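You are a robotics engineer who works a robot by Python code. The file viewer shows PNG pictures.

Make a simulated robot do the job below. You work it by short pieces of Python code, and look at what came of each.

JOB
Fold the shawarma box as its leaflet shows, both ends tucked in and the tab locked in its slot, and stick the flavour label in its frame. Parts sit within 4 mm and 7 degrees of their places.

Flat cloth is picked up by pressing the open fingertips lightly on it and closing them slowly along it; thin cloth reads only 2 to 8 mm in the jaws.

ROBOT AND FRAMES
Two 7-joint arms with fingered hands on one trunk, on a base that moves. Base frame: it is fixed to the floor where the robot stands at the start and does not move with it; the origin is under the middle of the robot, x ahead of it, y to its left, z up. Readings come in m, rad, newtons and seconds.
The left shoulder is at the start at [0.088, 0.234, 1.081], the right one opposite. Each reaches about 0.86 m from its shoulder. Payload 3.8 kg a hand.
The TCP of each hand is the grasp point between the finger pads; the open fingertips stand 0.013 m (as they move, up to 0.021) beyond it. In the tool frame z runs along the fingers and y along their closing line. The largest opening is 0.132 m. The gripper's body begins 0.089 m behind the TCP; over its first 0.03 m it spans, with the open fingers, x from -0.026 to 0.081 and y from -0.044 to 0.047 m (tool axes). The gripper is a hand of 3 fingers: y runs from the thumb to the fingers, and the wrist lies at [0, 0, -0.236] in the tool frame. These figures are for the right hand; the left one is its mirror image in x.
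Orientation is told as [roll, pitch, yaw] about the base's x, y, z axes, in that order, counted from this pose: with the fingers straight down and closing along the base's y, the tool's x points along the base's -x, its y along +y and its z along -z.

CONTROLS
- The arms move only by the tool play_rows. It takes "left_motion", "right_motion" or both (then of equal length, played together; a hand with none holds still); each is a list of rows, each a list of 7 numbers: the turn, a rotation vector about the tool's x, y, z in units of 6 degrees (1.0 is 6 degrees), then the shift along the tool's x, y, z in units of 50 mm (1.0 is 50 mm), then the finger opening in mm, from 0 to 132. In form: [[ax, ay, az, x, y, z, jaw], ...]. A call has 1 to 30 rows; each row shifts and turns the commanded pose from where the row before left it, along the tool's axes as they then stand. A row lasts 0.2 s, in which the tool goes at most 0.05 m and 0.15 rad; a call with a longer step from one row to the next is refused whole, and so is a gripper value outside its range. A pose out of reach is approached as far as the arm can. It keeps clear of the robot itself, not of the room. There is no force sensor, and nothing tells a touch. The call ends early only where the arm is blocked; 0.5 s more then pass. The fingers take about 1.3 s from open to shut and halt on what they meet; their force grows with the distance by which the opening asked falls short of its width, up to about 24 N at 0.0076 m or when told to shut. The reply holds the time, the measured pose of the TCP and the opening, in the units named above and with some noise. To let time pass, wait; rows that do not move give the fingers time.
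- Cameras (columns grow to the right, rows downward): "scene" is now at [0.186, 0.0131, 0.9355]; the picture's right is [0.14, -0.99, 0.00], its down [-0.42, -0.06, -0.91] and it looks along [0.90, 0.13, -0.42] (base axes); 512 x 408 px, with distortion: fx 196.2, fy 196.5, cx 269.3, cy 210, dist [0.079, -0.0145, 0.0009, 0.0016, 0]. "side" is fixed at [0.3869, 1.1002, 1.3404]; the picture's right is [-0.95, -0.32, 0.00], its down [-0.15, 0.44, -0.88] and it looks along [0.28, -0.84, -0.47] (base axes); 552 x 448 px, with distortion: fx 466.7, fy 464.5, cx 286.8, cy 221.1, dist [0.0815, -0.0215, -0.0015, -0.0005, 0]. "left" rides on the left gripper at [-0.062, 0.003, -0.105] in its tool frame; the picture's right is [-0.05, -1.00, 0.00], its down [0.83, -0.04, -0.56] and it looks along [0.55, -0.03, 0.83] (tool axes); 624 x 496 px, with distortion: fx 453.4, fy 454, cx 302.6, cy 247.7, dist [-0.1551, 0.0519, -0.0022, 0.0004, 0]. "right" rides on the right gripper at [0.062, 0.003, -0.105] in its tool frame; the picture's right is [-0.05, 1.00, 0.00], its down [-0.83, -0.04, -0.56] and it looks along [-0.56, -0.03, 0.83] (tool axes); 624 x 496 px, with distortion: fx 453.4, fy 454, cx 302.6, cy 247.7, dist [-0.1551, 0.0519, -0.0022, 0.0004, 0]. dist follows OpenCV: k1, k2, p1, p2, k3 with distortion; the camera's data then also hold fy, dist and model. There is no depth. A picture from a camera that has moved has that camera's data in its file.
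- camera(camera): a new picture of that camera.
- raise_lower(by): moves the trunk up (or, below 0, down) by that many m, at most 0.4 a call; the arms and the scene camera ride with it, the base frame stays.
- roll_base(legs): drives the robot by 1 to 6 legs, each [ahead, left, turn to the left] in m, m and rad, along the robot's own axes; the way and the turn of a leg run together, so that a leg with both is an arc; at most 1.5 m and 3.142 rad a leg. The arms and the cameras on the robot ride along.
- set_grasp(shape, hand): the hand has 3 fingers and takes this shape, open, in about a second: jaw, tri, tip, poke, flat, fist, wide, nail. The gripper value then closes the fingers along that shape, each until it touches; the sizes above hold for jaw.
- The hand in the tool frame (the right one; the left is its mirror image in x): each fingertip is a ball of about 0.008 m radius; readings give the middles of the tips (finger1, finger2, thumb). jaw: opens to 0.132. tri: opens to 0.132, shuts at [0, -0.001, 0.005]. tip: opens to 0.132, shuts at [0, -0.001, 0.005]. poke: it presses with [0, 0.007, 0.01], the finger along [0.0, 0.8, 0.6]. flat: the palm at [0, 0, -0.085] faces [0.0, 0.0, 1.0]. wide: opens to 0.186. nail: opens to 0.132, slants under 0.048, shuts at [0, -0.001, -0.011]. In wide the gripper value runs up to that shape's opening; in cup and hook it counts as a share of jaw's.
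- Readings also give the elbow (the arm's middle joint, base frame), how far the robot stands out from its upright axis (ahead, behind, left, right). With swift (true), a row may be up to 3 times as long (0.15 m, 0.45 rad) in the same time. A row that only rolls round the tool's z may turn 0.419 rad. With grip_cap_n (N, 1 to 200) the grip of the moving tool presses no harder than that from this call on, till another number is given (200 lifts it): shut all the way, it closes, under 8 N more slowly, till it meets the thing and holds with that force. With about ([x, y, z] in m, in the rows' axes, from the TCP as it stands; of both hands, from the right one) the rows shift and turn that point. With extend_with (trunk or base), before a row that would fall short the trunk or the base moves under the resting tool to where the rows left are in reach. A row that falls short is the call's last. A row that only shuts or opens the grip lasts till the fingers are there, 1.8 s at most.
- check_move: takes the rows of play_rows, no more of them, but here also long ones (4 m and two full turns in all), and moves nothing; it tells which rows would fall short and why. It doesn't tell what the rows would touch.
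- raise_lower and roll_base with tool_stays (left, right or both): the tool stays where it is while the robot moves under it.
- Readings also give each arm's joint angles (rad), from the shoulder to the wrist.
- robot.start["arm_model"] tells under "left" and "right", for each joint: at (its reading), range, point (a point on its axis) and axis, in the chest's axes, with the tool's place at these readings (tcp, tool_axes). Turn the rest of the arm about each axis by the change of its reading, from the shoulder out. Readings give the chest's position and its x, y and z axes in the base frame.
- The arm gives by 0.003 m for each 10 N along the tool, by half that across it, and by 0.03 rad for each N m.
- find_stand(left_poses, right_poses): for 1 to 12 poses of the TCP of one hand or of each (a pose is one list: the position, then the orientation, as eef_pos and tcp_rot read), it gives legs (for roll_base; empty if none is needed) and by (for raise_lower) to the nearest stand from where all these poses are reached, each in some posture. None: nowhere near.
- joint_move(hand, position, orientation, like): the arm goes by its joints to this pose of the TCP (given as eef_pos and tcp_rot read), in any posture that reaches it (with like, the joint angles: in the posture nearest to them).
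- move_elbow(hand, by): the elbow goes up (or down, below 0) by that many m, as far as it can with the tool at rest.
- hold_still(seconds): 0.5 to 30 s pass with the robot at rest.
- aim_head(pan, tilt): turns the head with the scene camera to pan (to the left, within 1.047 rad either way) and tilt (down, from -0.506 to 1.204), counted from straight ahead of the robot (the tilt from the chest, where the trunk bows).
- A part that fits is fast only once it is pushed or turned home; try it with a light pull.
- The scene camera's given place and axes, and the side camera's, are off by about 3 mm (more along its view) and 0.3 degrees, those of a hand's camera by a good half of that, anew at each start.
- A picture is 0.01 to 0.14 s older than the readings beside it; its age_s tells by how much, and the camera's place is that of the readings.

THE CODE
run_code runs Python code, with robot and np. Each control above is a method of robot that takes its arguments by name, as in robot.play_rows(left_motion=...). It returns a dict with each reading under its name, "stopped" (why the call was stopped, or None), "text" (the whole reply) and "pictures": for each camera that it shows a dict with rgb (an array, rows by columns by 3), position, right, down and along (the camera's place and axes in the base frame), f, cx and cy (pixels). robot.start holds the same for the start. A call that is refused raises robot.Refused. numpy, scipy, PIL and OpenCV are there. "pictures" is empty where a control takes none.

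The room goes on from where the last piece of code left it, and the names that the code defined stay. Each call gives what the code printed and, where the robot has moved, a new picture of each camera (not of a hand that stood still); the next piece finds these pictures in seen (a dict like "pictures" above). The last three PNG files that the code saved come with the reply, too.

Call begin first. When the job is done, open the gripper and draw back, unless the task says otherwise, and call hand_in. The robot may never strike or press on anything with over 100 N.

Request:
begin()

```text
The code runs in /workdir/runs/start0.
time_s: 0.0
left_eef_pos: [0.3475, 0.2684, 1.0826]
left_tcp_rot: [-0.001, -0.001, -0.001]
left_gripper_width: 0.1319
left_shape: jaw
left_fingertips: [[-0.0121, 0.0743, 0.0057], [0.0126, 0.074, 0.0046], [-0.0002, -0.0748, 0.0038]]
left_joint angles: [1.995, 1.587, -0.709, 2.122, -0.93, 2.011, -0.349]
left_elbow: [0.2373, 0.5057, 1.1771]
right_eef_pos: [0.372, -0.0177, 1.0417]
right_tcp_rot: [0.001, 0.002, -0.001]
right_gripper_width: 0.1317
right_shape: jaw
right_fingertips: [[0.0118, 0.0738, 0.0053], [-0.0114, 0.0739, 0.0043], [0.0003, -0.0746, 0.004]]
right_joint angles: [2.152, 0.744, -0.89, 1.916, 1.941, -1.934, 0.194]
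right_elbow: [0.3962, -0.2922, 1.1608]
trunk travel left (down, up): [-0.375, 0.107]
robot x, y, heading: [0.0013, 0.0033, 0.002]
stands out: [0.463, 0.28, 0.575, 0.357]
chest position: [0.0417, 0.0009, 1.0742]
chest axes: [[0.8929, 0.0, -0.4503], [0.0, 1.0, 0.0], [0.4503, 0.0, 0.8929]]
head pan, tilt: [0.143, 0.438]
at 0 s; pictures: scene, right, left, side
```

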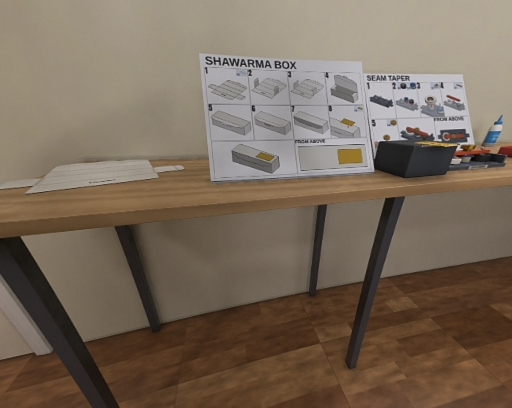

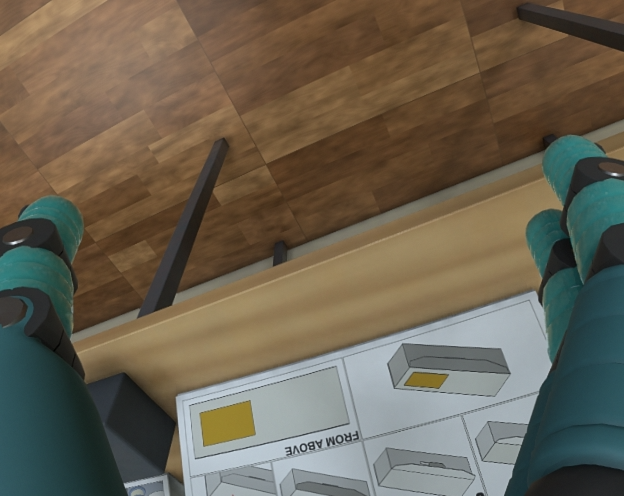

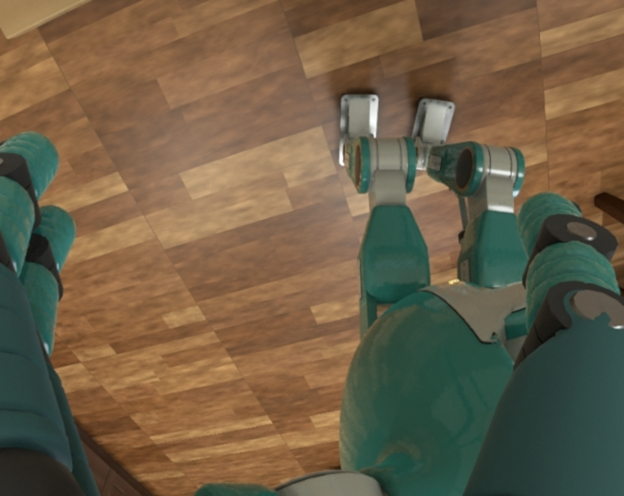

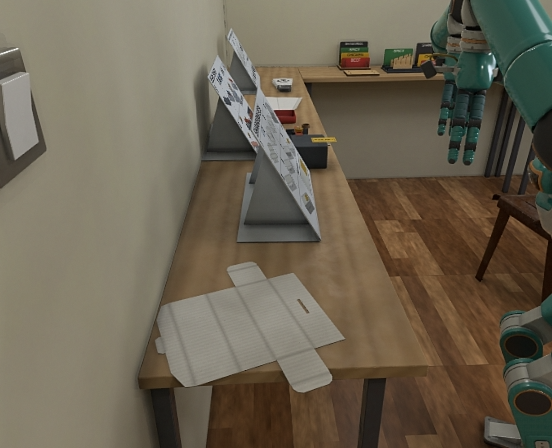

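```python
import cv2, json
from PIL import Image
s=robot.start
for k,v in s.items():
    if k not in('pictures','text'): print(k, v)
for k,v in s['pictures'].items():
    print(k,{a:b for a,b in v.items() if a!='rgb'})
def save(name,rgb,scale=2,crop=None):
    im=Image.fromarray(np.asarray(rgb).astype(np.uint8))
    if crop: im=im.crop(crop)
    im=im.resize((int(im.width*scale),int(im.height*scale)),Image.LANCZOS)
    im.save(name)
save('a.png',s['pictures']['scene']['rgb'],5,(190,45,390,195))
save('b.png',s['pictures']['side']['rgb'],4,(130,230,400,410))
```

```text
stopped None
time_s 0.0
left_eef_pos [0.3475, 0.2684, 1.0826]
left_tcp_rot [-0.001, -0.001, -0.001]
left_gripper_width 0.1319
left_shape jaw
left_fingertips [[-0.0121, 0.0743, 0.0057], [0.0126, 0.074, 0.0046], [-0.0002, -0.0748, 0.0038]]
left_joint angles [1.995, 1.587, -0.709, 2.122, -0.93, 2.011, -0.349]
left_elbow [0.2373, 0.5057, 1.1771]
right_eef_pos [0.372, -0.0177, 1.0417]
right_tcp_rot [0.001, 0.002, -0.001]
right_gripper_width 0.1317
right_shape jaw
right_fingertips [[0.0118, 0.0738, 0.0053], [-0.0114, 0.0739, 0.0043], [0.0003, -0.0746, 0.004]]
right_joint angles [2.152, 0.744, -0.89, 1.916, 1.941, -1.934, 0.194]
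right_elbow [0.3962, -0.2922, 1.1608]
trunk travel left (down, up) [-0.375, 0.107]
robot x, y, heading [0.0013, 0.0033, 0.002]
stands out [0.463, 0.28, 0.575, 0.357]
chest position [0.0417, 0.0009, 1.0742]
chest axes [[0.8929, 0.0, -0.4503], [0.0, 1.0, 0.0], [0.4503, 0.0, 0.8929]]
head pan, tilt [0.143, 0.438]
arm_model {'left': {'at': [1.99543, 1.58703, -0.70878, 2.12302, -0.93061, 2.00992, -0.34837], 'range': [[-1.15192, 2.96706], [-0.40143, 2.56563], [-2.56563, 2.56563], [0.03491, 2.51327], [-2.86234, 2.86234], [-2.00713, 2.00713], [-3.00197, 3.00197]], 'point': [[0.02, 0.1739, 0.0], [0.0386, 0.2344, 0.0275], [0.0633, 0.3198, 0.0656], [0.1284, 0.5056, 0.1797], [0.1469, 0.4399, 0.2524], [0.1641, 0.2678, 0.3575], [0.1888, 0.2678, 0.3084]], 'axis': [[0.0, -0.9553, -0.2955], [-0.4119, -0.2693, 0.8705], [-0.2552, -0.883, -0.3939], [0.9322, -0.1165, -0.3427], [-0.0847, 0.8502, -0.5195], [0.8391, 0.3421, 0.423], [-0.4503, 0.0006, 0.8929]], 'slides': [False, False, False, False, False, False, False], 'tcp': [0.2705, 0.2676, 0.1465], 'tool_axes': [[-0.8929, -0.0007, -0.4503], [-0.0003, 1.0, -0.0009], [0.4503, -0.0006, -0.8929]]}, 'right': {'at': [2.15217, 0.74386, -0.88942, 1.9169, 1.9415, -1.93452, 0.19373], 'range': [[-1.15192, 2.96706], [-0.40143, 2.56563], [-2.56563, 2.56563], [0.03491, 2.51327], [-2.86234, 2.86234], [-2.00713, 2.00713], [-3.00197, 3.00197]], 'point': [[0.02, -0.1739, 0.0], [0.037, -0.2336, 0.0302], [0.11, -0.2591, 0.0883], [0.2784, -0.2926, 0.2378], [0.2683, -0.2038, 0.282], [0.2037, -0.0182, 0.3303], [0.2284, -0.0181, 0.2812]], 'axis': [[0.0, -0.9553, 0.2955], [0.5492, -0.247, -0.7984], [0.7547, -0.2637, 0.6008], [-0.6527, -0.3955, 0.6463], [-0.3192, 0.9171, 0.2388], [0.8769, 0.1903, 0.4414], [0.4494, 0.0011, -0.8933]], 'slides': [False, False, False, False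, False, False, False], 'tcp': [0.3099, -0.0179, 0.1192], 'tool_axes': [[-0.8933, 0.0023, -0.4494], [0.0015, 1.0, 0.002], [0.4494, 0.0011, -0.8933]]}}
scene {'position': array([0.186 , 0.0131, 0.9355]), 'right': array([ 0.1419, -0.9899,  0.    ]), 'down': array([-0.4207, -0.0603, -0.9052]), 'along': array([ 0.896 ,  0.1284, -0.425 ]), 'f': 196.2, 'cx': 269.3, 'cy': 210.0, 'fy': 196.5, 'dist': array([ 0.079 , -0.0145,  0.0009,  0.0016,  0.    ]), 'model': 'radial', 'age_s': 0.043}
right {'position': array([ 0.3099, -0.0149,  1.147 ]), 'right': array([0.0519, 0.9986, 0.0013]), 'down': array([ 0.8315, -0.0439,  0.5537]), 'along': array([ 0.5531, -0.0277, -0.8327]), 'f': 453.4, 'cx': 302.6, 'cy': 247.7, 'fy': 454.0, 'dist': array([-0.1551,  0.0519, -0.0022,  0.0004,  0.    ]), 'model': 'radial', 'age_s': 0.04}
left {'position': array([0.4091, 0.2711, 1.1884]), 'right': array([ 5.280e-02, -9.986e-01,  3.000e-04]), 'down': array([-0.8301, -0.0437,  0.5559]), 'along': array([-0.5551, -0.0296, -0.8313]), 'f': 453.4, 'cx': 302.6, 'cy': 247.7, 'fy': 454.0, 'dist': array([-0.1551,  0.0519, -0.0022,  0.0004,  0.    ]), 'model': 'radial', 'age_s': 0.019}
side {'position': array([0.3869, 1.1002, 1.3404]), 'right': array([-0.949 , -0.3152,  0.    ]), 'down': array([-0.1474,  0.4438, -0.8839]), 'along': array([ 0.2786, -0.8389, -0.4676]), 'f': 466.7, 'cx': 286.8, 'cy': 221.1, 'fy': 464.5, 'dist': array([ 0.0815, -0.0215, -0.0015, -0.0005,  0.    ]), 'model': 'radial', 'age_s': 0.048}
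at 0 s; pictures: a.png, b.png
```

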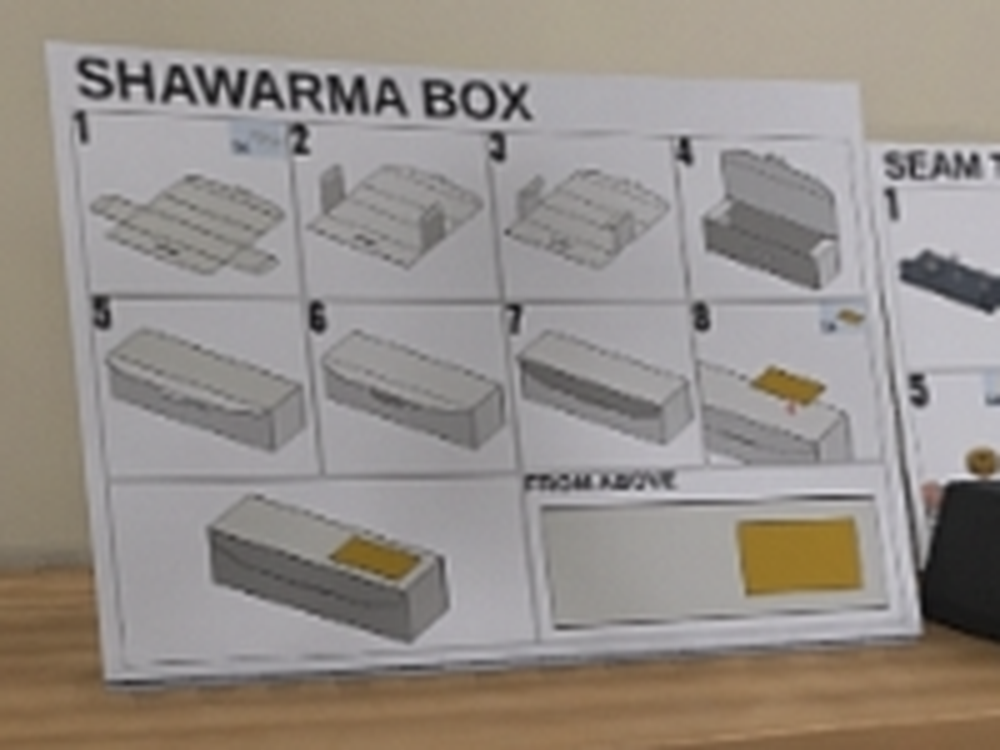

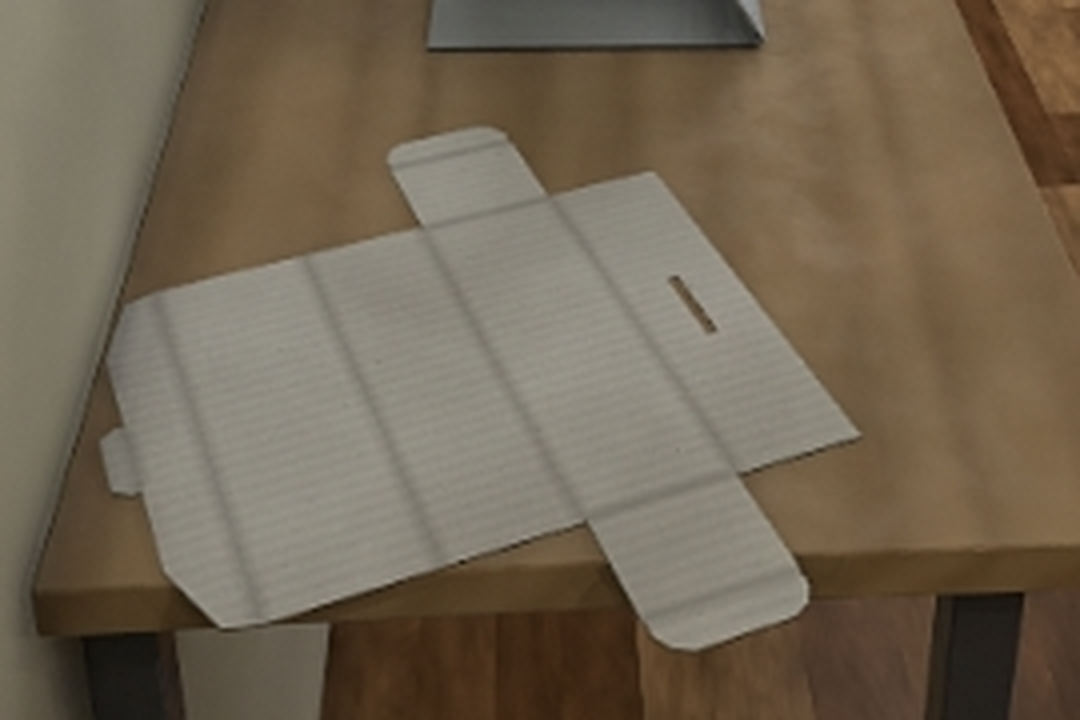

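```python
lib = r'''
import numpy as np, cv2
from PIL import Image, ImageDraw
from scipy.spatial.transform import Rotation as Rot
np.set_printoptions(precision=4, suppress=True, linewidth=160)
R0=np.diag([-1.,1.,-1.])
def rpy2R(r): return Rot.from_euler('xyz',r).as_matrix()@R0
def R2rpy(R): return Rot.from_matrix(R@R0).as_euler('xyz')
def unit(v):
    v=np.array(v,float); return v/np.linalg.norm(v)
def camK(c): return np.array([[c['f'],0,c['cx']],[0,c.get('fy',c['f']),c['cy']],[0,0,1.]])
def camR(c): return np.array([c['right'],c['down'],c['along']],float)
def ray(c,uv):
    p=cv2.undistortPointsIter(np.array([[uv]],float),camK(c),np.array(c['dist'],float),None,None,(cv2.TERM_CRITERIA_COUNT|cv2.TERM_CRITERIA_EPS,50,1e-9))[0,0]
    return np.array(c['position'],float), unit(camR(c).T@np.array([p[0],p[1],1]))
def proj(c,P):
    P=np.atleast_2d(np.array(P,float))
    Q=(P-np.array(c['position']))@camR(c).T
    uv,_=cv2.projectPoints(Q,np.zeros(3),np.zeros(3),camK(c),np.array(c['dist'],float))
    return uv[:,0,:]
def onz(c,uv,z):
    o,d=ray(c,uv); return o+d*(z-o[2])/d[2]
def onplane(c,uv,p0,n):
    o,d=ray(c,uv); n=np.array(n,float); return o+d*((np.array(p0)-o)@n)/(d@n)
def tri(obs):
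    A=np.zeros((3,3));b=np.zeros(3);rs=[]
    for c,uv in obs:
        o,d=ray(c,uv);M=np.eye(3)-np.outer(d,d);A+=M;b+=M@o;rs.append((o,M))
    P=np.linalg.solve(A,b)
    return P,[float(np.linalg.norm(M@(P-o))) for o,M in rs]
def save(name,rgb,scale=2,crop=None,grid=0,pts=None,lines=None):
    if isinstance(rgb,dict): rgb=rgb['rgb']
    im=Image.fromarray(np.asarray(rgb).astype(np.uint8))
    x0=y0=0
    if crop: im=im.crop(crop); x0,y0=crop[:2]
    w,h=im.size
    im=im.resize((int(w*scale),int(h*scale)),Image.BICUBIC)
    d=ImageDraw.Draw(im)
    T=lambda u,v:((u+0.5-x0)*scale,(v+0.5-y0)*scale)
    if grid:
        for u in range((x0//grid+1)*grid,x0+w,grid):
            X=T(u,0)[0]; d.line([(X,0),(X,8)],fill=(255,255,0)); d.text((X+2,8),str(u),fill=(255,255,0))
            for v in range((y0//grid+1)*grid,y0+h,grid):
                X,Y=T(u,v); d.line([(X-2,Y),(X+2,Y)],fill=(255,0,0)); d.line([(X,Y-2),(X,Y+2)],fill=(255,0,0))
        for v in range((y0//grid+1)*grid,y0+h,grid):
            Y=T(0,v)[1]; d.line([(0,Y),(8,Y)],fill=(255,255,0)); d.text((10,Y-5),str(v),fill=(255,255,0))
    if pts is not None:
        for u,v in pts:
            X,Y=T(u,v); d.ellipse([X-3,Y-3,X+3,Y+3],outline=(255,0,0))
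    if lines is not None:
        for L in lines:
            d.line([T(u,v) for u,v in L],fill=(255,0,0))
    im.save(name)
'''
open('lib.py','w').write(lib); exec(lib)
P0=robot.start['pictures']
save('a.png',P0['scene'],5,(0,130,220,250),grid=20)
save('b.png',P0['side'],3.5,(120,220,440,410),grid=20)
```

```text
at 0 s; pictures: a.png, b.png
```

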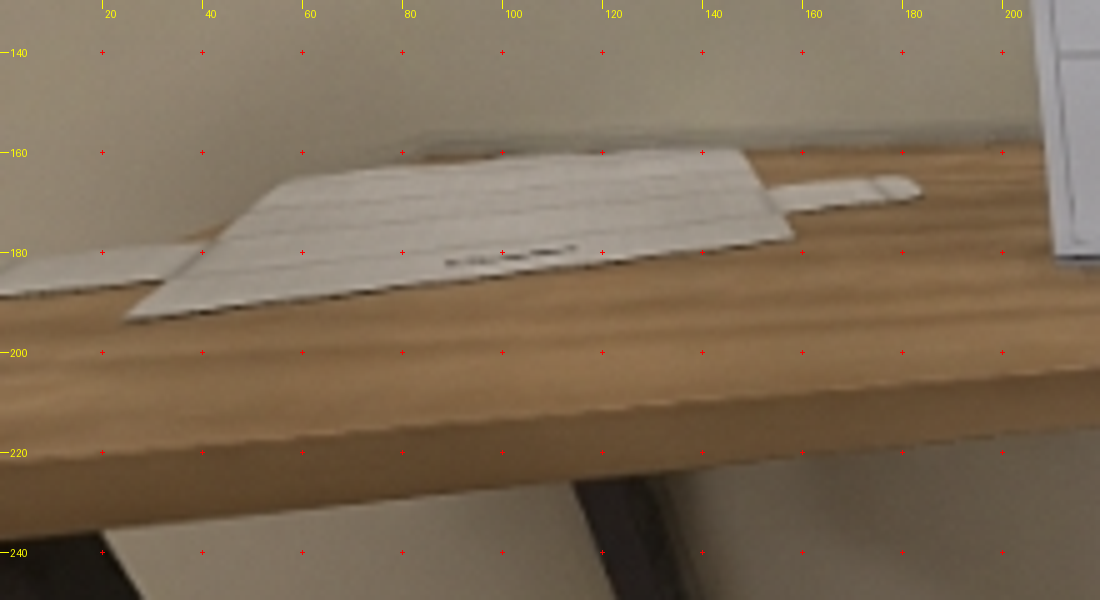

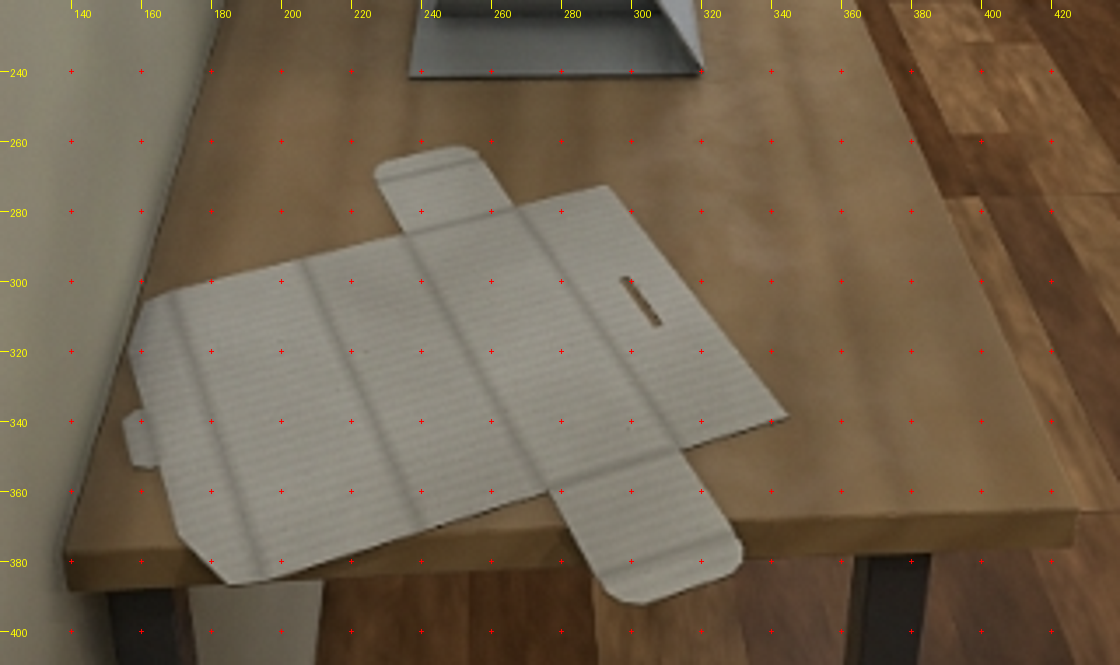

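```python
sc,sd=P0['scene'],P0['side']
print(tri([(sc,(24,193.5)),(sd,(345,338))]))
print(tri([(sc,(158.5,176.5)),(sd,(293,272.5))]))
print(tri([(sc,(210.5,182)),(sd,(320.5,240))]))
z=tri([(sc,(24,193.5)),(sd,(345,338))])[0][2]
for n,uv in dict(tabFL=(427.5,365),tabBL=(137.5,377),edge2=(367,225),back2=(181,225),fl=(345,338),fr=(293,272.5),b1l=(313.5,348),b1r=(267,278.5),b2l=(276,360),b2r=(235.5,286.5),b3l=(240.5,371),b3r=(206.5,294),b4l=(195,385.5),b4r=(169,302.5),tab1=(154.5,340),tab2=(158.5,352),leafFL=(320.5,240),leafBL=(236.5,241.5)).items():
    print(n,onz(sd,uv,z))
for n,uv in dict(leafFL=(210.5,182),leafFR=(374,172.5),binFL=(404,177),binFR=(447,174),edge=(300,198),edge2=(500,178)).items():
    print(n,onz(sc,uv,z))
```

```text
(array([0.481 , 0.5036, 0.8019]), [0.0031648465852097403, 0.0031648465852096544])
(array([0.6224, 0.3484, 0.8029]), [0.002160894899319862, 0.0021608948993200707])
(array([0.6016, 0.2075, 0.8038]), [0.0035550227379022156, 0.003555022737902248])
tabFL [0.3511 0.5188 0.8019]
tabBL [0.7615 0.6802 0.8019]
edge2 [0.5168 0.0922 0.8019]
back2 [0.9441 0.2341 0.8019]
fl [0.4838 0.5008 0.8019]
fr [0.6247 0.3439 0.8019]
b1l [0.5272 0.5402 0.8019]
b1r [0.6676 0.3805 0.8019]
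b2l [0.5761 0.5843 0.8019]
b2r [0.7163 0.4251 0.8019]
b3l [0.6198 0.6226 0.8019]
b3r [0.7586 0.4642 0.8019]
b4l [0.672  0.6689 0.8019]
b4r [0.8121 0.5087 0.8019]
tab1 [0.7819 0.6034 0.8019]
tab2 [0.7605 0.6255 0.8019]
leafFL [0.6052 0.198  0.8019]
leafBL [0.7849 0.2649 0.8019]
leafFL [0.5971 0.2074 0.8019]
leafFR [ 0.733  -0.1829  0.8019]
binFL [ 0.695  -0.2358  0.8019]
binFR [ 0.7317 -0.3421  0.8019]
edge [0.527  0.005  0.8019]
edge2 [ 0.7044 -0.4245  0.8019]
at 0 s; pictures: none, as the robot has not moved
```

```python
lib2 = r'''
S={'last':robot.start} if 'S' not in globals() else S
JAW={'left':132,'right':132} if 'JAW' not in globals() else JAW
def upd(r):
    if 'left_eef_pos' in r: S['last']=r
    if r.get('stopped'): print('STOPPED:',r['stopped'])
    return r
def pose(h):
    r=S['last']; return np.array(r[h+'_eef_pos'],float), rpy2R(r[h+'_tcp_rot'])
def tips(h):
    p,R=pose(h); return p+np.array(S['last'][h+'_fingertips'])@R.T
def st(hs=('left','right')):
    r=S['last']
    for h in hs:
        print(h,r[h+'_eef_pos'],np.round(np.degrees(r[h+'_tcp_rot']),1),'w',r[h+'_gripper_width'],r[h+'_shape'],'q',r[h+'_joint angles'],'elb',r[h+'_elbow'])
    print('t',r['time_s'],'base',r['robot x, y, heading'],'chest',r['chest position'],'trunk',r['trunk travel left (down, up)'])
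def interp(a,b,n):
    (p0,Ra,j0),(p1,Rb,j1)=a,b
    rv=Rot.from_matrix(Ra.T@Rb).as_rotvec()
    return [(p0+(p1-p0)*k/n, Ra@Rot.from_rotvec(rv*k/n).as_matrix(), j0+(j1-j0)*k/n) for k in range(1,n+1)]
def nsteps(a,b,v,w):
    return max(1,int(np.ceil(max(np.linalg.norm(b[0]-a[0])/v, Rot.from_matrix(a[1].T@b[1]).magnitude()/w)-1e-6)))
def torows(start,path):
    rows=[];p,R=start[0],start[1]
    for q,Q,j in path:
        rv=Rot.from_matrix(R.T@Q).as_rotvec()/np.radians(6); sh=R.T@(q-p)/0.05
        rows.append([float(x) for x in (*rv,*sh,j)]); p,R=q,Q
    return rows
def norm_wp(h,wps,start):
    if isinstance(wps,tuple): wps=[wps]
    out=[];cur=start
    for w in wps:
        p=cur[0] if w[0] is None else np.array(w[0],float)
        R=cur[1] if len(w)<2 or w[1] is None else np.array(w[1],float)
        j=cur[2] if len(w)<3 or w[2] is None else w[2]
        cur=(p,R,j); out.append(cur)
    return out
def plan(left=None,right=None,v=0.03,w=0.12,starts=None):
    W={};st0={}
    for h,wps in (('left',left),('right',right)):
        if wps is None: continue
        st0[h]=(*pose(h),JAW[h]) if not starts or h not in starts else starts[h]
        W[h]=norm_wp(h,wps,st0[h])
    n=max(len(x) for x in W.values())
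    for h in W:
        while len(W[h])<n: W[h].append(W[h][-1])
    paths={h:[] for h in W};cur=dict(st0)
    for i in range(n):
        k=max(nsteps(cur[h],W[h][i],v,w) for h in W)
        for h in W:
            paths[h]+=interp(cur[h],W[h][i],k);cur[h]=W[h][i]
    return st0,paths
def go(left=None,right=None,v=0.03,w=0.12,**kw):
    st0,paths=plan(left,right,v,w)
    rows={h:torows(st0[h],paths[h]) for h in paths}
    n=len(next(iter(rows.values())))
    for i in range(0,n,30):
        r=upd(robot.play_rows(**{h+'_motion':rows[h][i:i+30] for h in rows},**kw))
        for h in rows: JAW[h]=rows[h][i:i+30][-1][6]
        if r.get('stopped'): break
    for h in paths:
        p,R=pose(h);q,Q,_=paths[h][-1]
        e=(p-q)*1000; a=np.degrees(Rot.from_matrix(Q.T@R).magnitude())
        if np.linalg.norm(e)>2 or a>1.2: print(' err',h,np.round(e,1),'mm',round(a,1),'deg')
    return r
def chk(left=None,right=None):
    st0,paths=plan(left,right,0.3,0.6)
    r=robot.check_move(**{h+'_motion':torows(st0[h],paths[h]) for h in paths}); print(r['text']); return r
def grip(h,j,**kw):
    JAW[h]=j; return upd(robot.play_rows(**{h+'_motion':[[0,0,0,0,0,0,j]]},**kw))
def cam(n):
    r=robot.camera(camera=n); upd(r); return r['pictures'][n]
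def Rzy(z,y):
    z=unit(z);y=np.array(y,float);y=unit(y-z*(y@z));return np.column_stack([np.cross(y,z),y,z])
CAMP={'right':np.array([0.062,0.003,-0.105]),'left':np.array([-0.062,0.003,-0.105])}
'''
open('lib2.py','w').write(lib2); exec(lib2)
CAMR={h:camR(P0[h])@rpy2R(robot.start[h+'_tcp_rot']) for h in('left','right')}
print(CAMR)
def campose(h,pos,target,down):
    a=unit(np.array(target)-np.array(pos)); d=np.array(down,float); d=unit(d-a*(d@a)); r=np.cross(d,a)
    R=np.array([r,d,a]).T@CAMR[h]
    R=Rot.from_matrix(R).as_matrix()
    return np.array(pos)-R@CAMP[h],R
nT=np.array([0.932,0.362,0]); tT=np.array([-0.362,0.932,0])
c=np.array([0.665,0.012,0.8])
for uv in [(258,92),(293,158)]:
    print(onplane(sd,uv,[0.6,0.2,0.8],tT))
```

```text
{'left': array([[-0.0538, -0.9985,  0.0008],
       [ 0.8295, -0.0451, -0.5567],
       [ 0.5559, -0.0293,  0.8308]]), 'right': array([[-0.0509,  0.9987, -0.0004],
       [-0.8304, -0.0425, -0.5554],
       [-0.5548, -0.028 ,  0.8316]])}
[0.7276 0.2496 1.1383]
[0.664  0.2249 1.0034]
at 0 s; pictures: none, as the robot has not moved
```

```python
lc=np.array([0.72,0.034,0.935]); ln=-nT*np.cos(0.44)+np.array([0,0,np.sin(0.44)])
p,R=campose('right',lc+0.36*ln,lc,[0,0,1]); print(p,np.degrees(R2rpy(R)))
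chk(right=(p,R))
```

```text
[ 0.5164 -0.0449  1.0304] [ -1.7763 -30.9984  24.6308]
every row is in reach
right fingertips at the last pose, as now bent (base frame): [[0.479, 0.019, 1.018], [0.498, 0.028, 1.03], [0.548, -0.113, 1.029]]
at 0 s; pictures: scene, side
```

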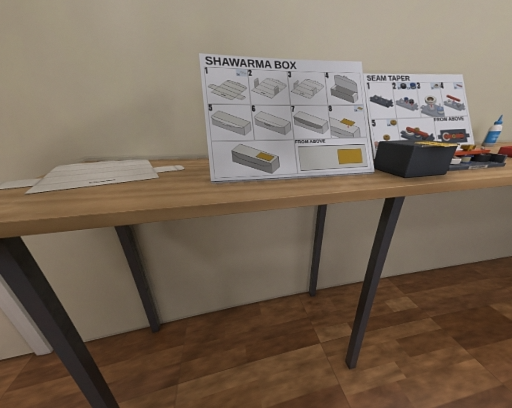

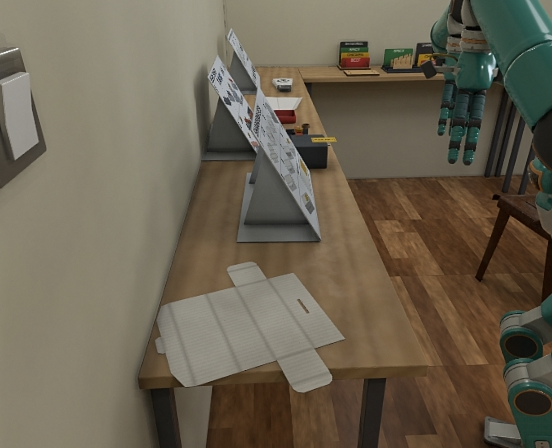

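```python
r=go(right=(p,R)); st(); print(r['text'])
c=cam('right'); save('a.png',np.rot90(c['rgb'],2),2)
```

```text
left [0.3475, 0.2686, 1.0826] [-0.1 -0.1  0. ] w 0.1319 jaw q [1.979, 1.583, -0.695, 2.124, -0.934, 2.012, -0.346] elb [0.2364, 0.506, 1.1757]
right [0.5164, -0.0453, 1.0315] [ -2.4 -31.2  25. ] w 0.1317 jaw q [2.112, 1.028, -1.063, 2.037, 1.424, -1.546, -0.494] elb [0.3673, -0.3755, 1.1685]
t 1.9 base [0.0013, 0.0033, 0.002] chest [0.0415, -0.0008, 1.0762] trunk [-0.375, 0.107]
time_s: 1.9
left_eef_pos: [0.3475, 0.2686, 1.0826]
left_tcp_rot: [-0.001, -0.001, 0.0]
left_gripper_width: 0.1319
left_shape: jaw
left_fingertips: [[-0.0121, 0.0743, 0.0057], [0.0126, 0.074, 0.0046], [-0.0002, -0.0748, 0.0038]]
left_joint angles: [1.979, 1.583, -0.695, 2.124, -0.934, 2.012, -0.346]
left_elbow: [0.2364, 0.506, 1.1757]
right_eef_pos: [0.5164, -0.0453, 1.0315]
right_tcp_rot: [-0.042, -0.544, 0.437]
right_gripper_width: 0.1317
right_shape: jaw
right_fingertips: [[0.0118, 0.0738, 0.0053], [-0.0114, 0.0739, 0.0043], [0.0003, -0.0746, 0.004]]
right_joint angles: [2.112, 1.028, -1.063, 2.037, 1.424, -1.546, -0.494]
right_elbow: [0.3673, -0.3755, 1.1685]
right joints allow a turn about the tool's z of: [3.491, -2.443]
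trunk travel left (down, up): [-0.375, 0.107]
robot x, y, heading: [0.0013, 0.0033, 0.002]
stands out: [0.563, 0.28, 0.576, 0.443]
chest position: [0.0415, -0.0008, 1.0762]
chest axes: [[0.8937, 0.0, -0.4487], [0.0, 1.0, -0.0001], [0.4487, 0.0001, 0.8937]]
head pan, tilt: [0.143, 0.438]
at 2 s; pictures: scene, right, side, a.png
```

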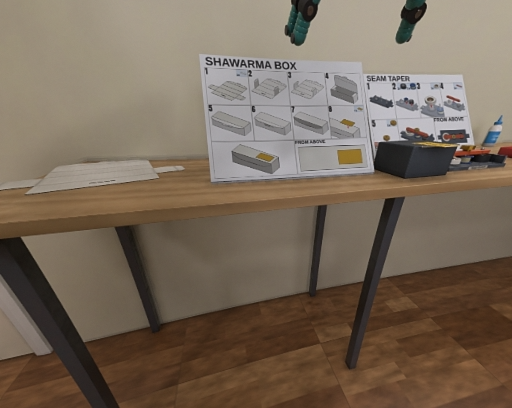

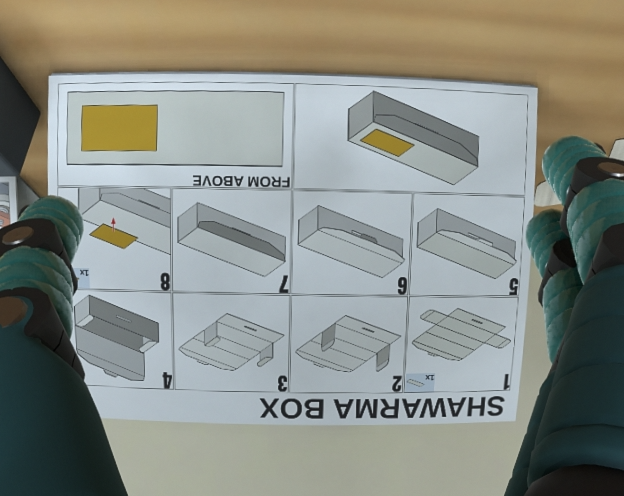

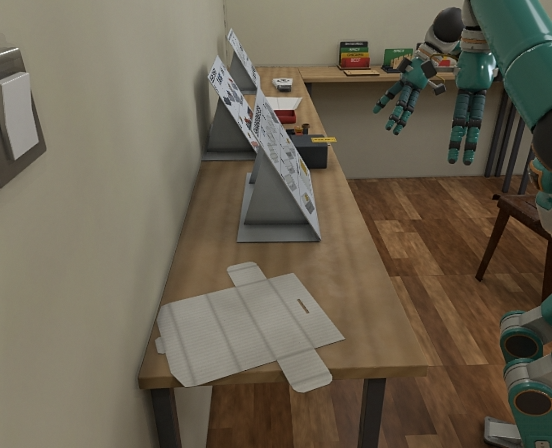

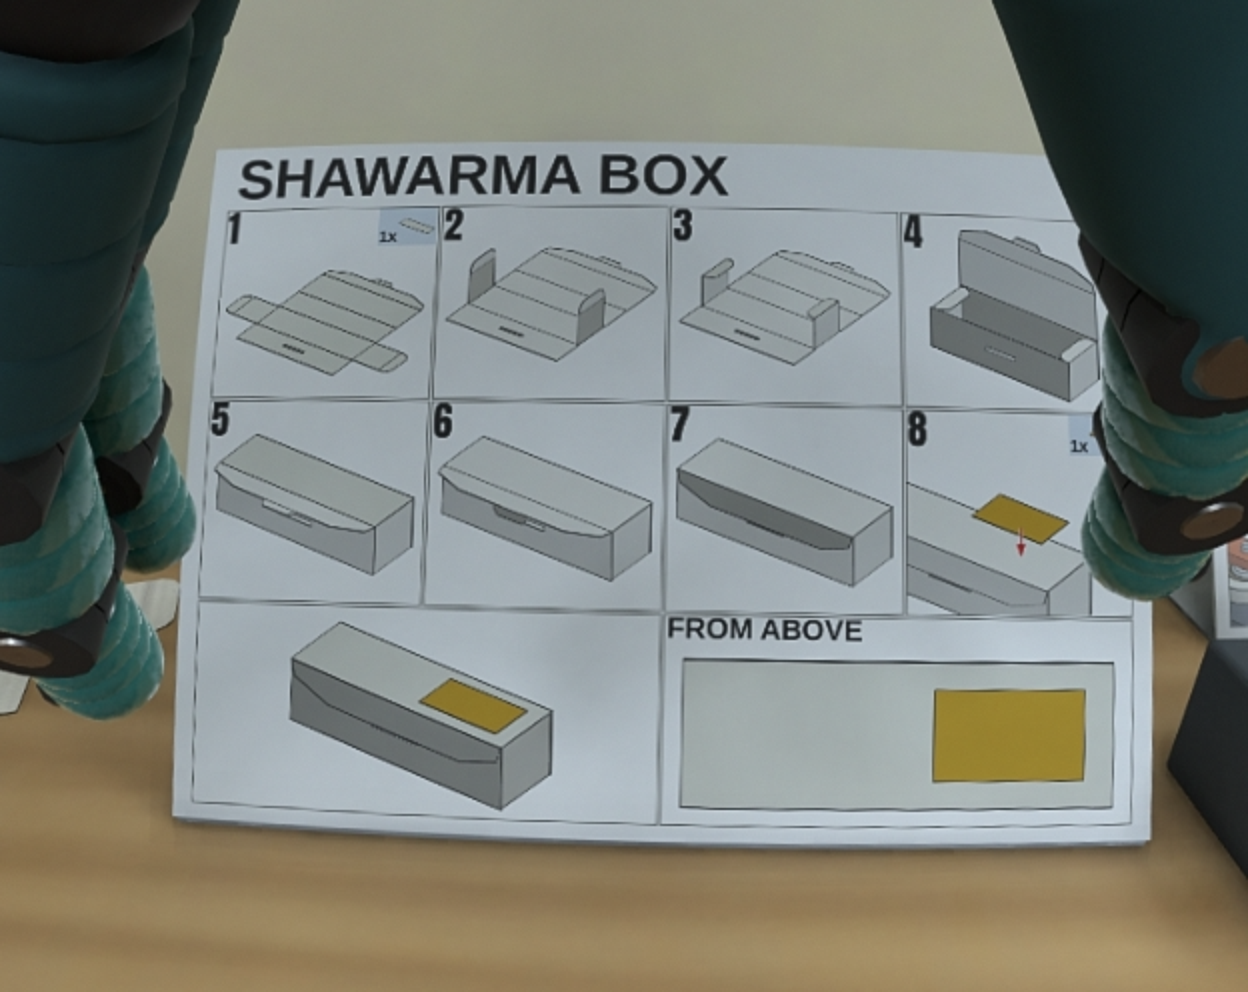

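```python
cL=c
# leaflet plane from the bottom corners on the table and top corner rays
for uv in [(537,87),(49,75)]: print(onz(c,uv,0.803))
ups=np.cross(ln,-tT); print(ups)
shots=[]
for k,(dy,du) in enumerate([(0.09,0.02),(-0.09,0.02)]):
    t=lc+dy*tT+du*np.array([0.4,0.15,0.9])
    p,R=campose('right',t+0.23*ln,t,[0,0,1])
    go(right=(p,R)); cc=cam('right'); shots.append(cc); save(f'l{k}.png',np.rot90(cc['rgb'],2),2)
```

```text
[0.6023 0.2048 0.803 ]
[ 0.7445 -0.1924  0.803 ]
[0.397  0.1542 0.9045]
 err right [-0.2  2.2  0.1] mm 0.6 deg
 err right [-2.1 -1.6 -1.3] mm 0.3 deg
at 5 s; pictures: scene, right, side, l0.png, l1.png
```

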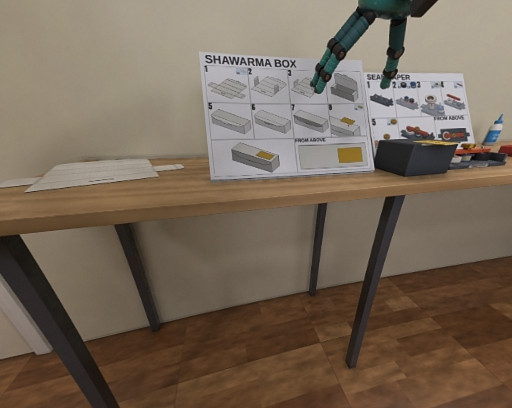

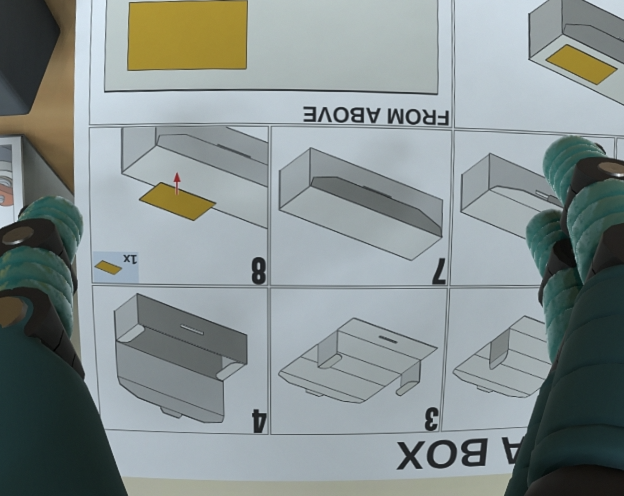

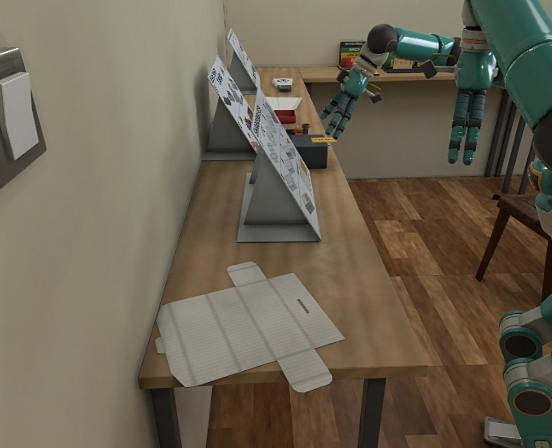

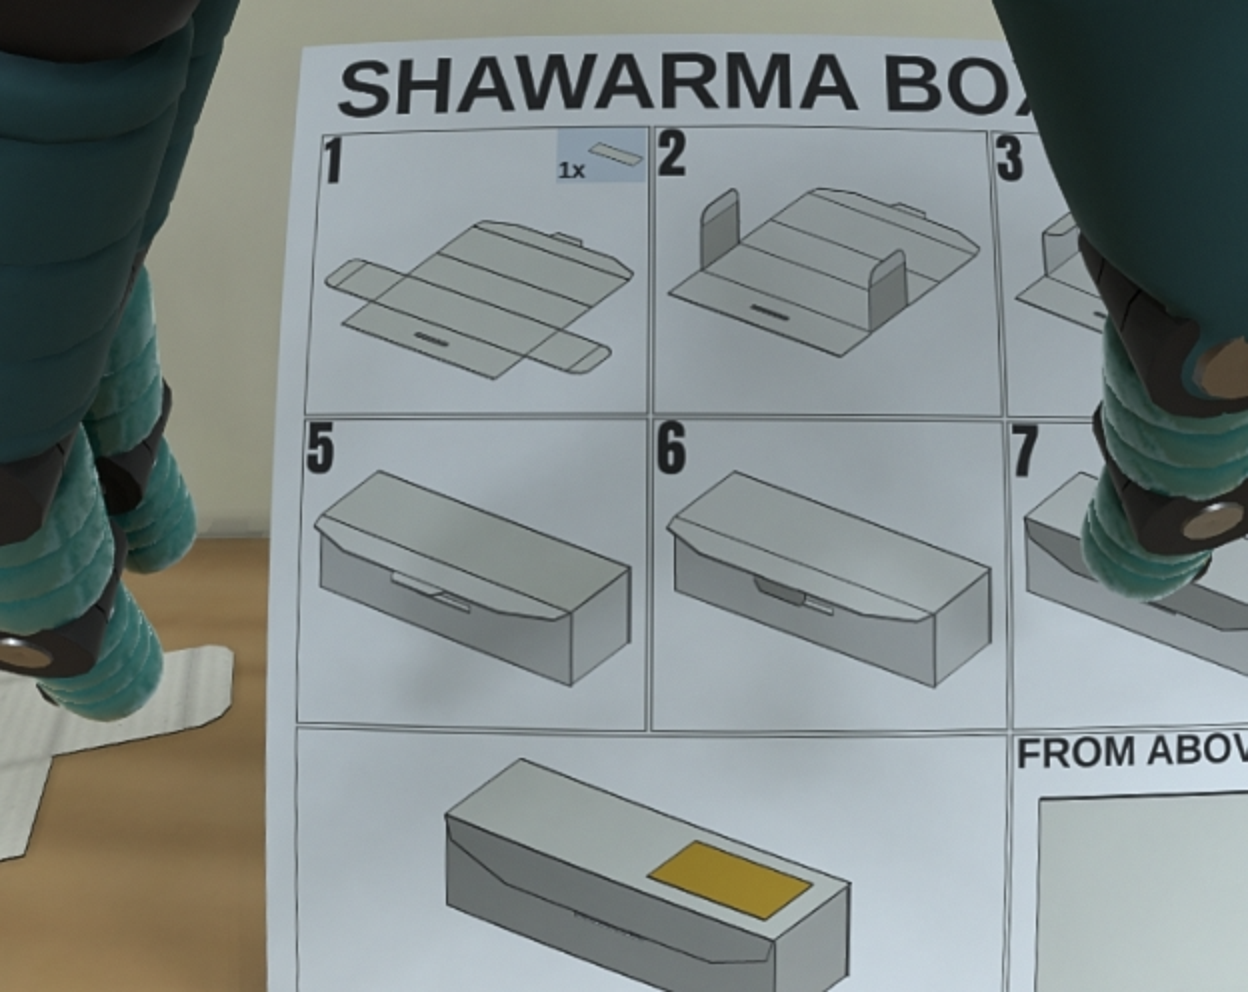

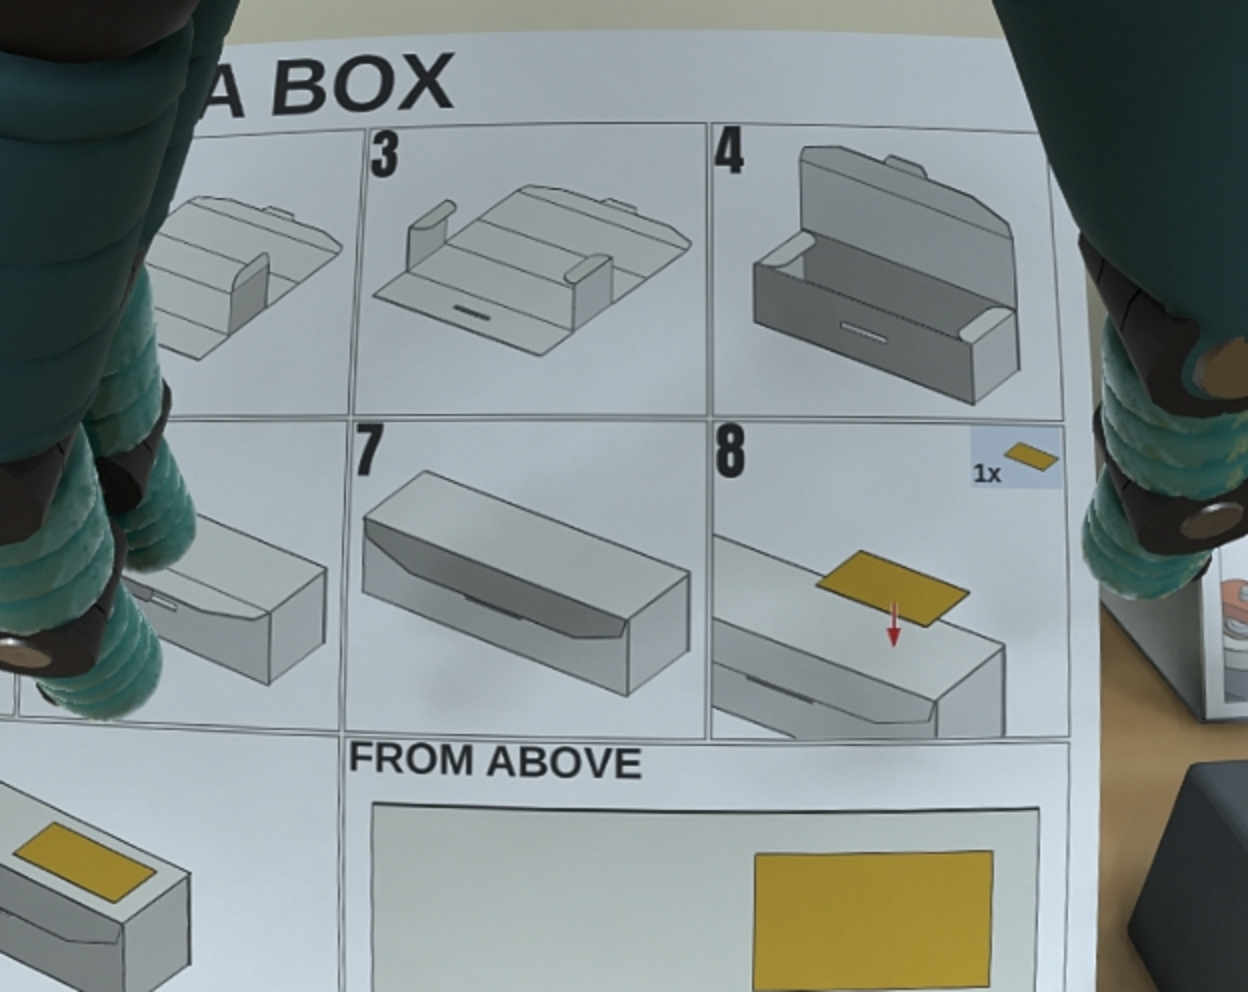

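```python
print(tri([(sc,(436,144)),(sd,(324,140))]))
t=tri([(sc,(436,144)),(sd,(324,140))])[0]
p,R=campose('right',t+0.26*unit(-nT*0.6+np.array([0,0,0.8])),t,[0,0,1]); print(p,np.degrees(R2rpy(R)))
p0,R0_=pose('right')
go(right=[(p0-0.05*nT+[0,0,0.05],),(p,R)]); cc=cam('right'); shots.append(cc); save('a.png',np.rot90(cc['rgb'],2),2); st()
```

```text
(array([ 0.7263, -0.2943,  0.8733]), [0.0019797912812128016, 0.001979791281212406])
[ 0.644  -0.3262  0.9798] [-0.1807 -3.1182 24.1485]
 err right [-2.3 -0.7  1.6] mm 0.4 deg
left [0.3476, 0.2685, 1.0826] [-0.1 -0.1 -0.1] w 0.1319 jaw q [2.016, 1.595, -0.735, 2.124, -0.929, 2.002, -0.356] elb [0.2358, 0.5062, 1.1771]
right [0.6417, -0.3269, 0.9814] [ 0.  -3.5 24.2] w 0.1317 jaw q [2.002, 1.138, -1.141, 1.054, 1.613, -1.77, -1.607] elb [0.3489, -0.4123, 1.14]
t 8.0 base [0.0013, 0.0033, 0.002] chest [0.0408, 0.0, 1.0746] trunk [-0.37, 0.111]
at 8 s; pictures: scene, right, side, a.png
```

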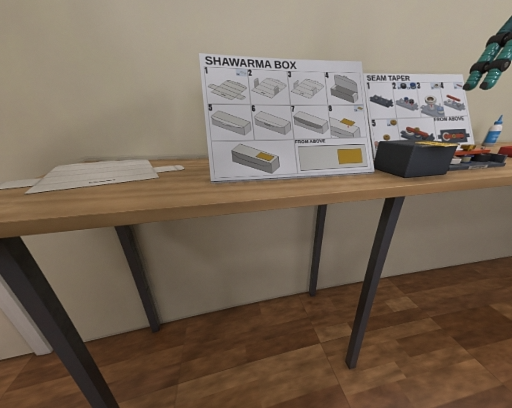

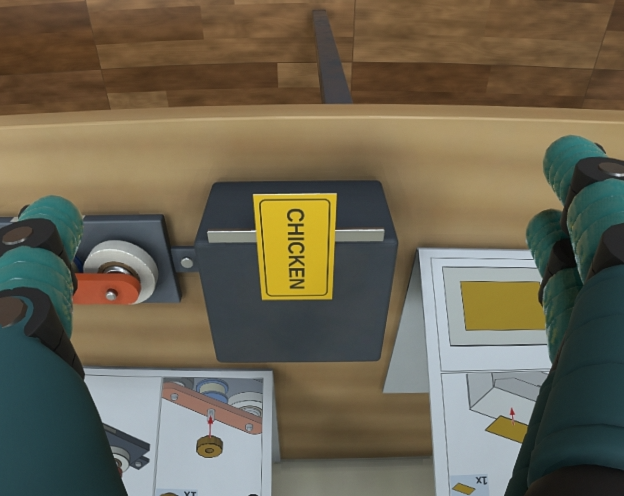

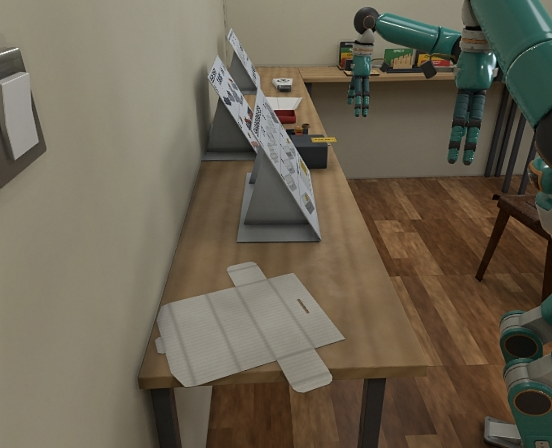

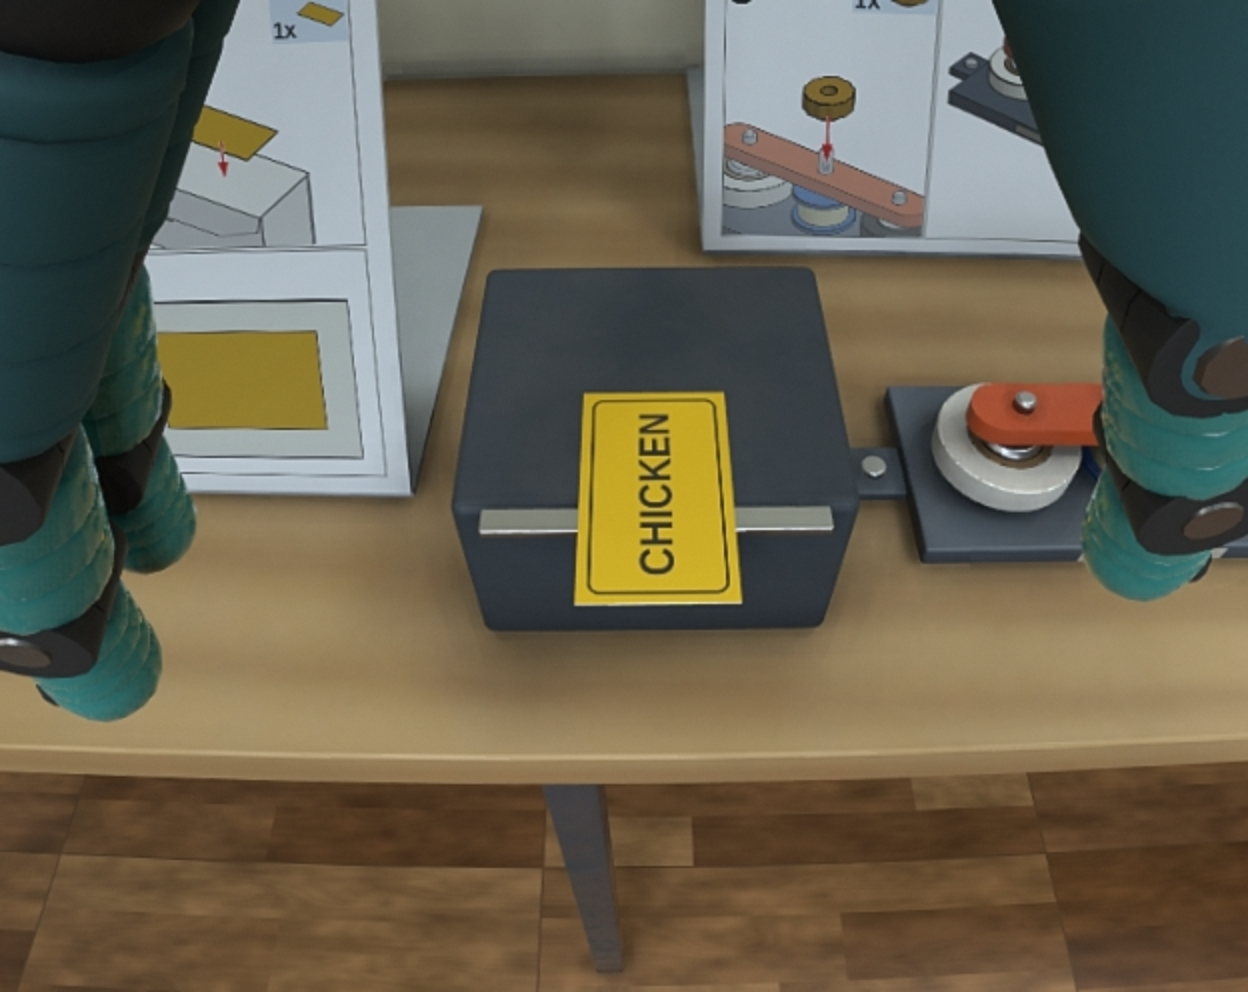

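```python
cLab=cc
go(right=[([0.55,-0.33,1.06],),([0.36,-0.24,1.06],rpy2R([0,0,0]))])
upd(robot.aim_head(pan=1.0,tilt=0.5)); c1=cam('scene'); save('a.png',c1,2)
upd(robot.aim_head(pan=-1.0,tilt=0.5)); c2=cam('scene'); save('b.png',c2,2)
upd(robot.aim_head(pan=0.3,tilt=1.15)); c3=cam('scene'); save('c.png',c3,2)
print(c1['position'],c2['position'],c3['position']); st()
```

```text
err right [ 3.8  1.3 -3. ] mm 0.6 deg
[0.1579 0.0653 0.9283] [ 0.158  -0.0653  0.9283] [0.1611 0.0206 0.8872]
left [0.3475, 0.2684, 1.0826] [-0.1 -0.1 -0.1] w 0.1319 jaw q [2.021, 1.593, -0.733, 2.121, -0.927, 2.007, -0.353] elb [0.2364, 0.5047, 1.1789]
right [0.3641, -0.239, 1.0569] [-0.3 -0.1 -0.2] w 0.1317 jaw q [2.222, 1.564, -1.059, 2.155, 2.162, -1.854, -0.349] elb [0.2452, -0.4947, 1.1954]
t 16.3 base [0.0013, 0.0033, 0.002] chest [0.0418, -0.0002, 1.073] trunk [-0.375, 0.107]
at 16 s; pictures: scene, right, side, a.png, b.png, c.png
```

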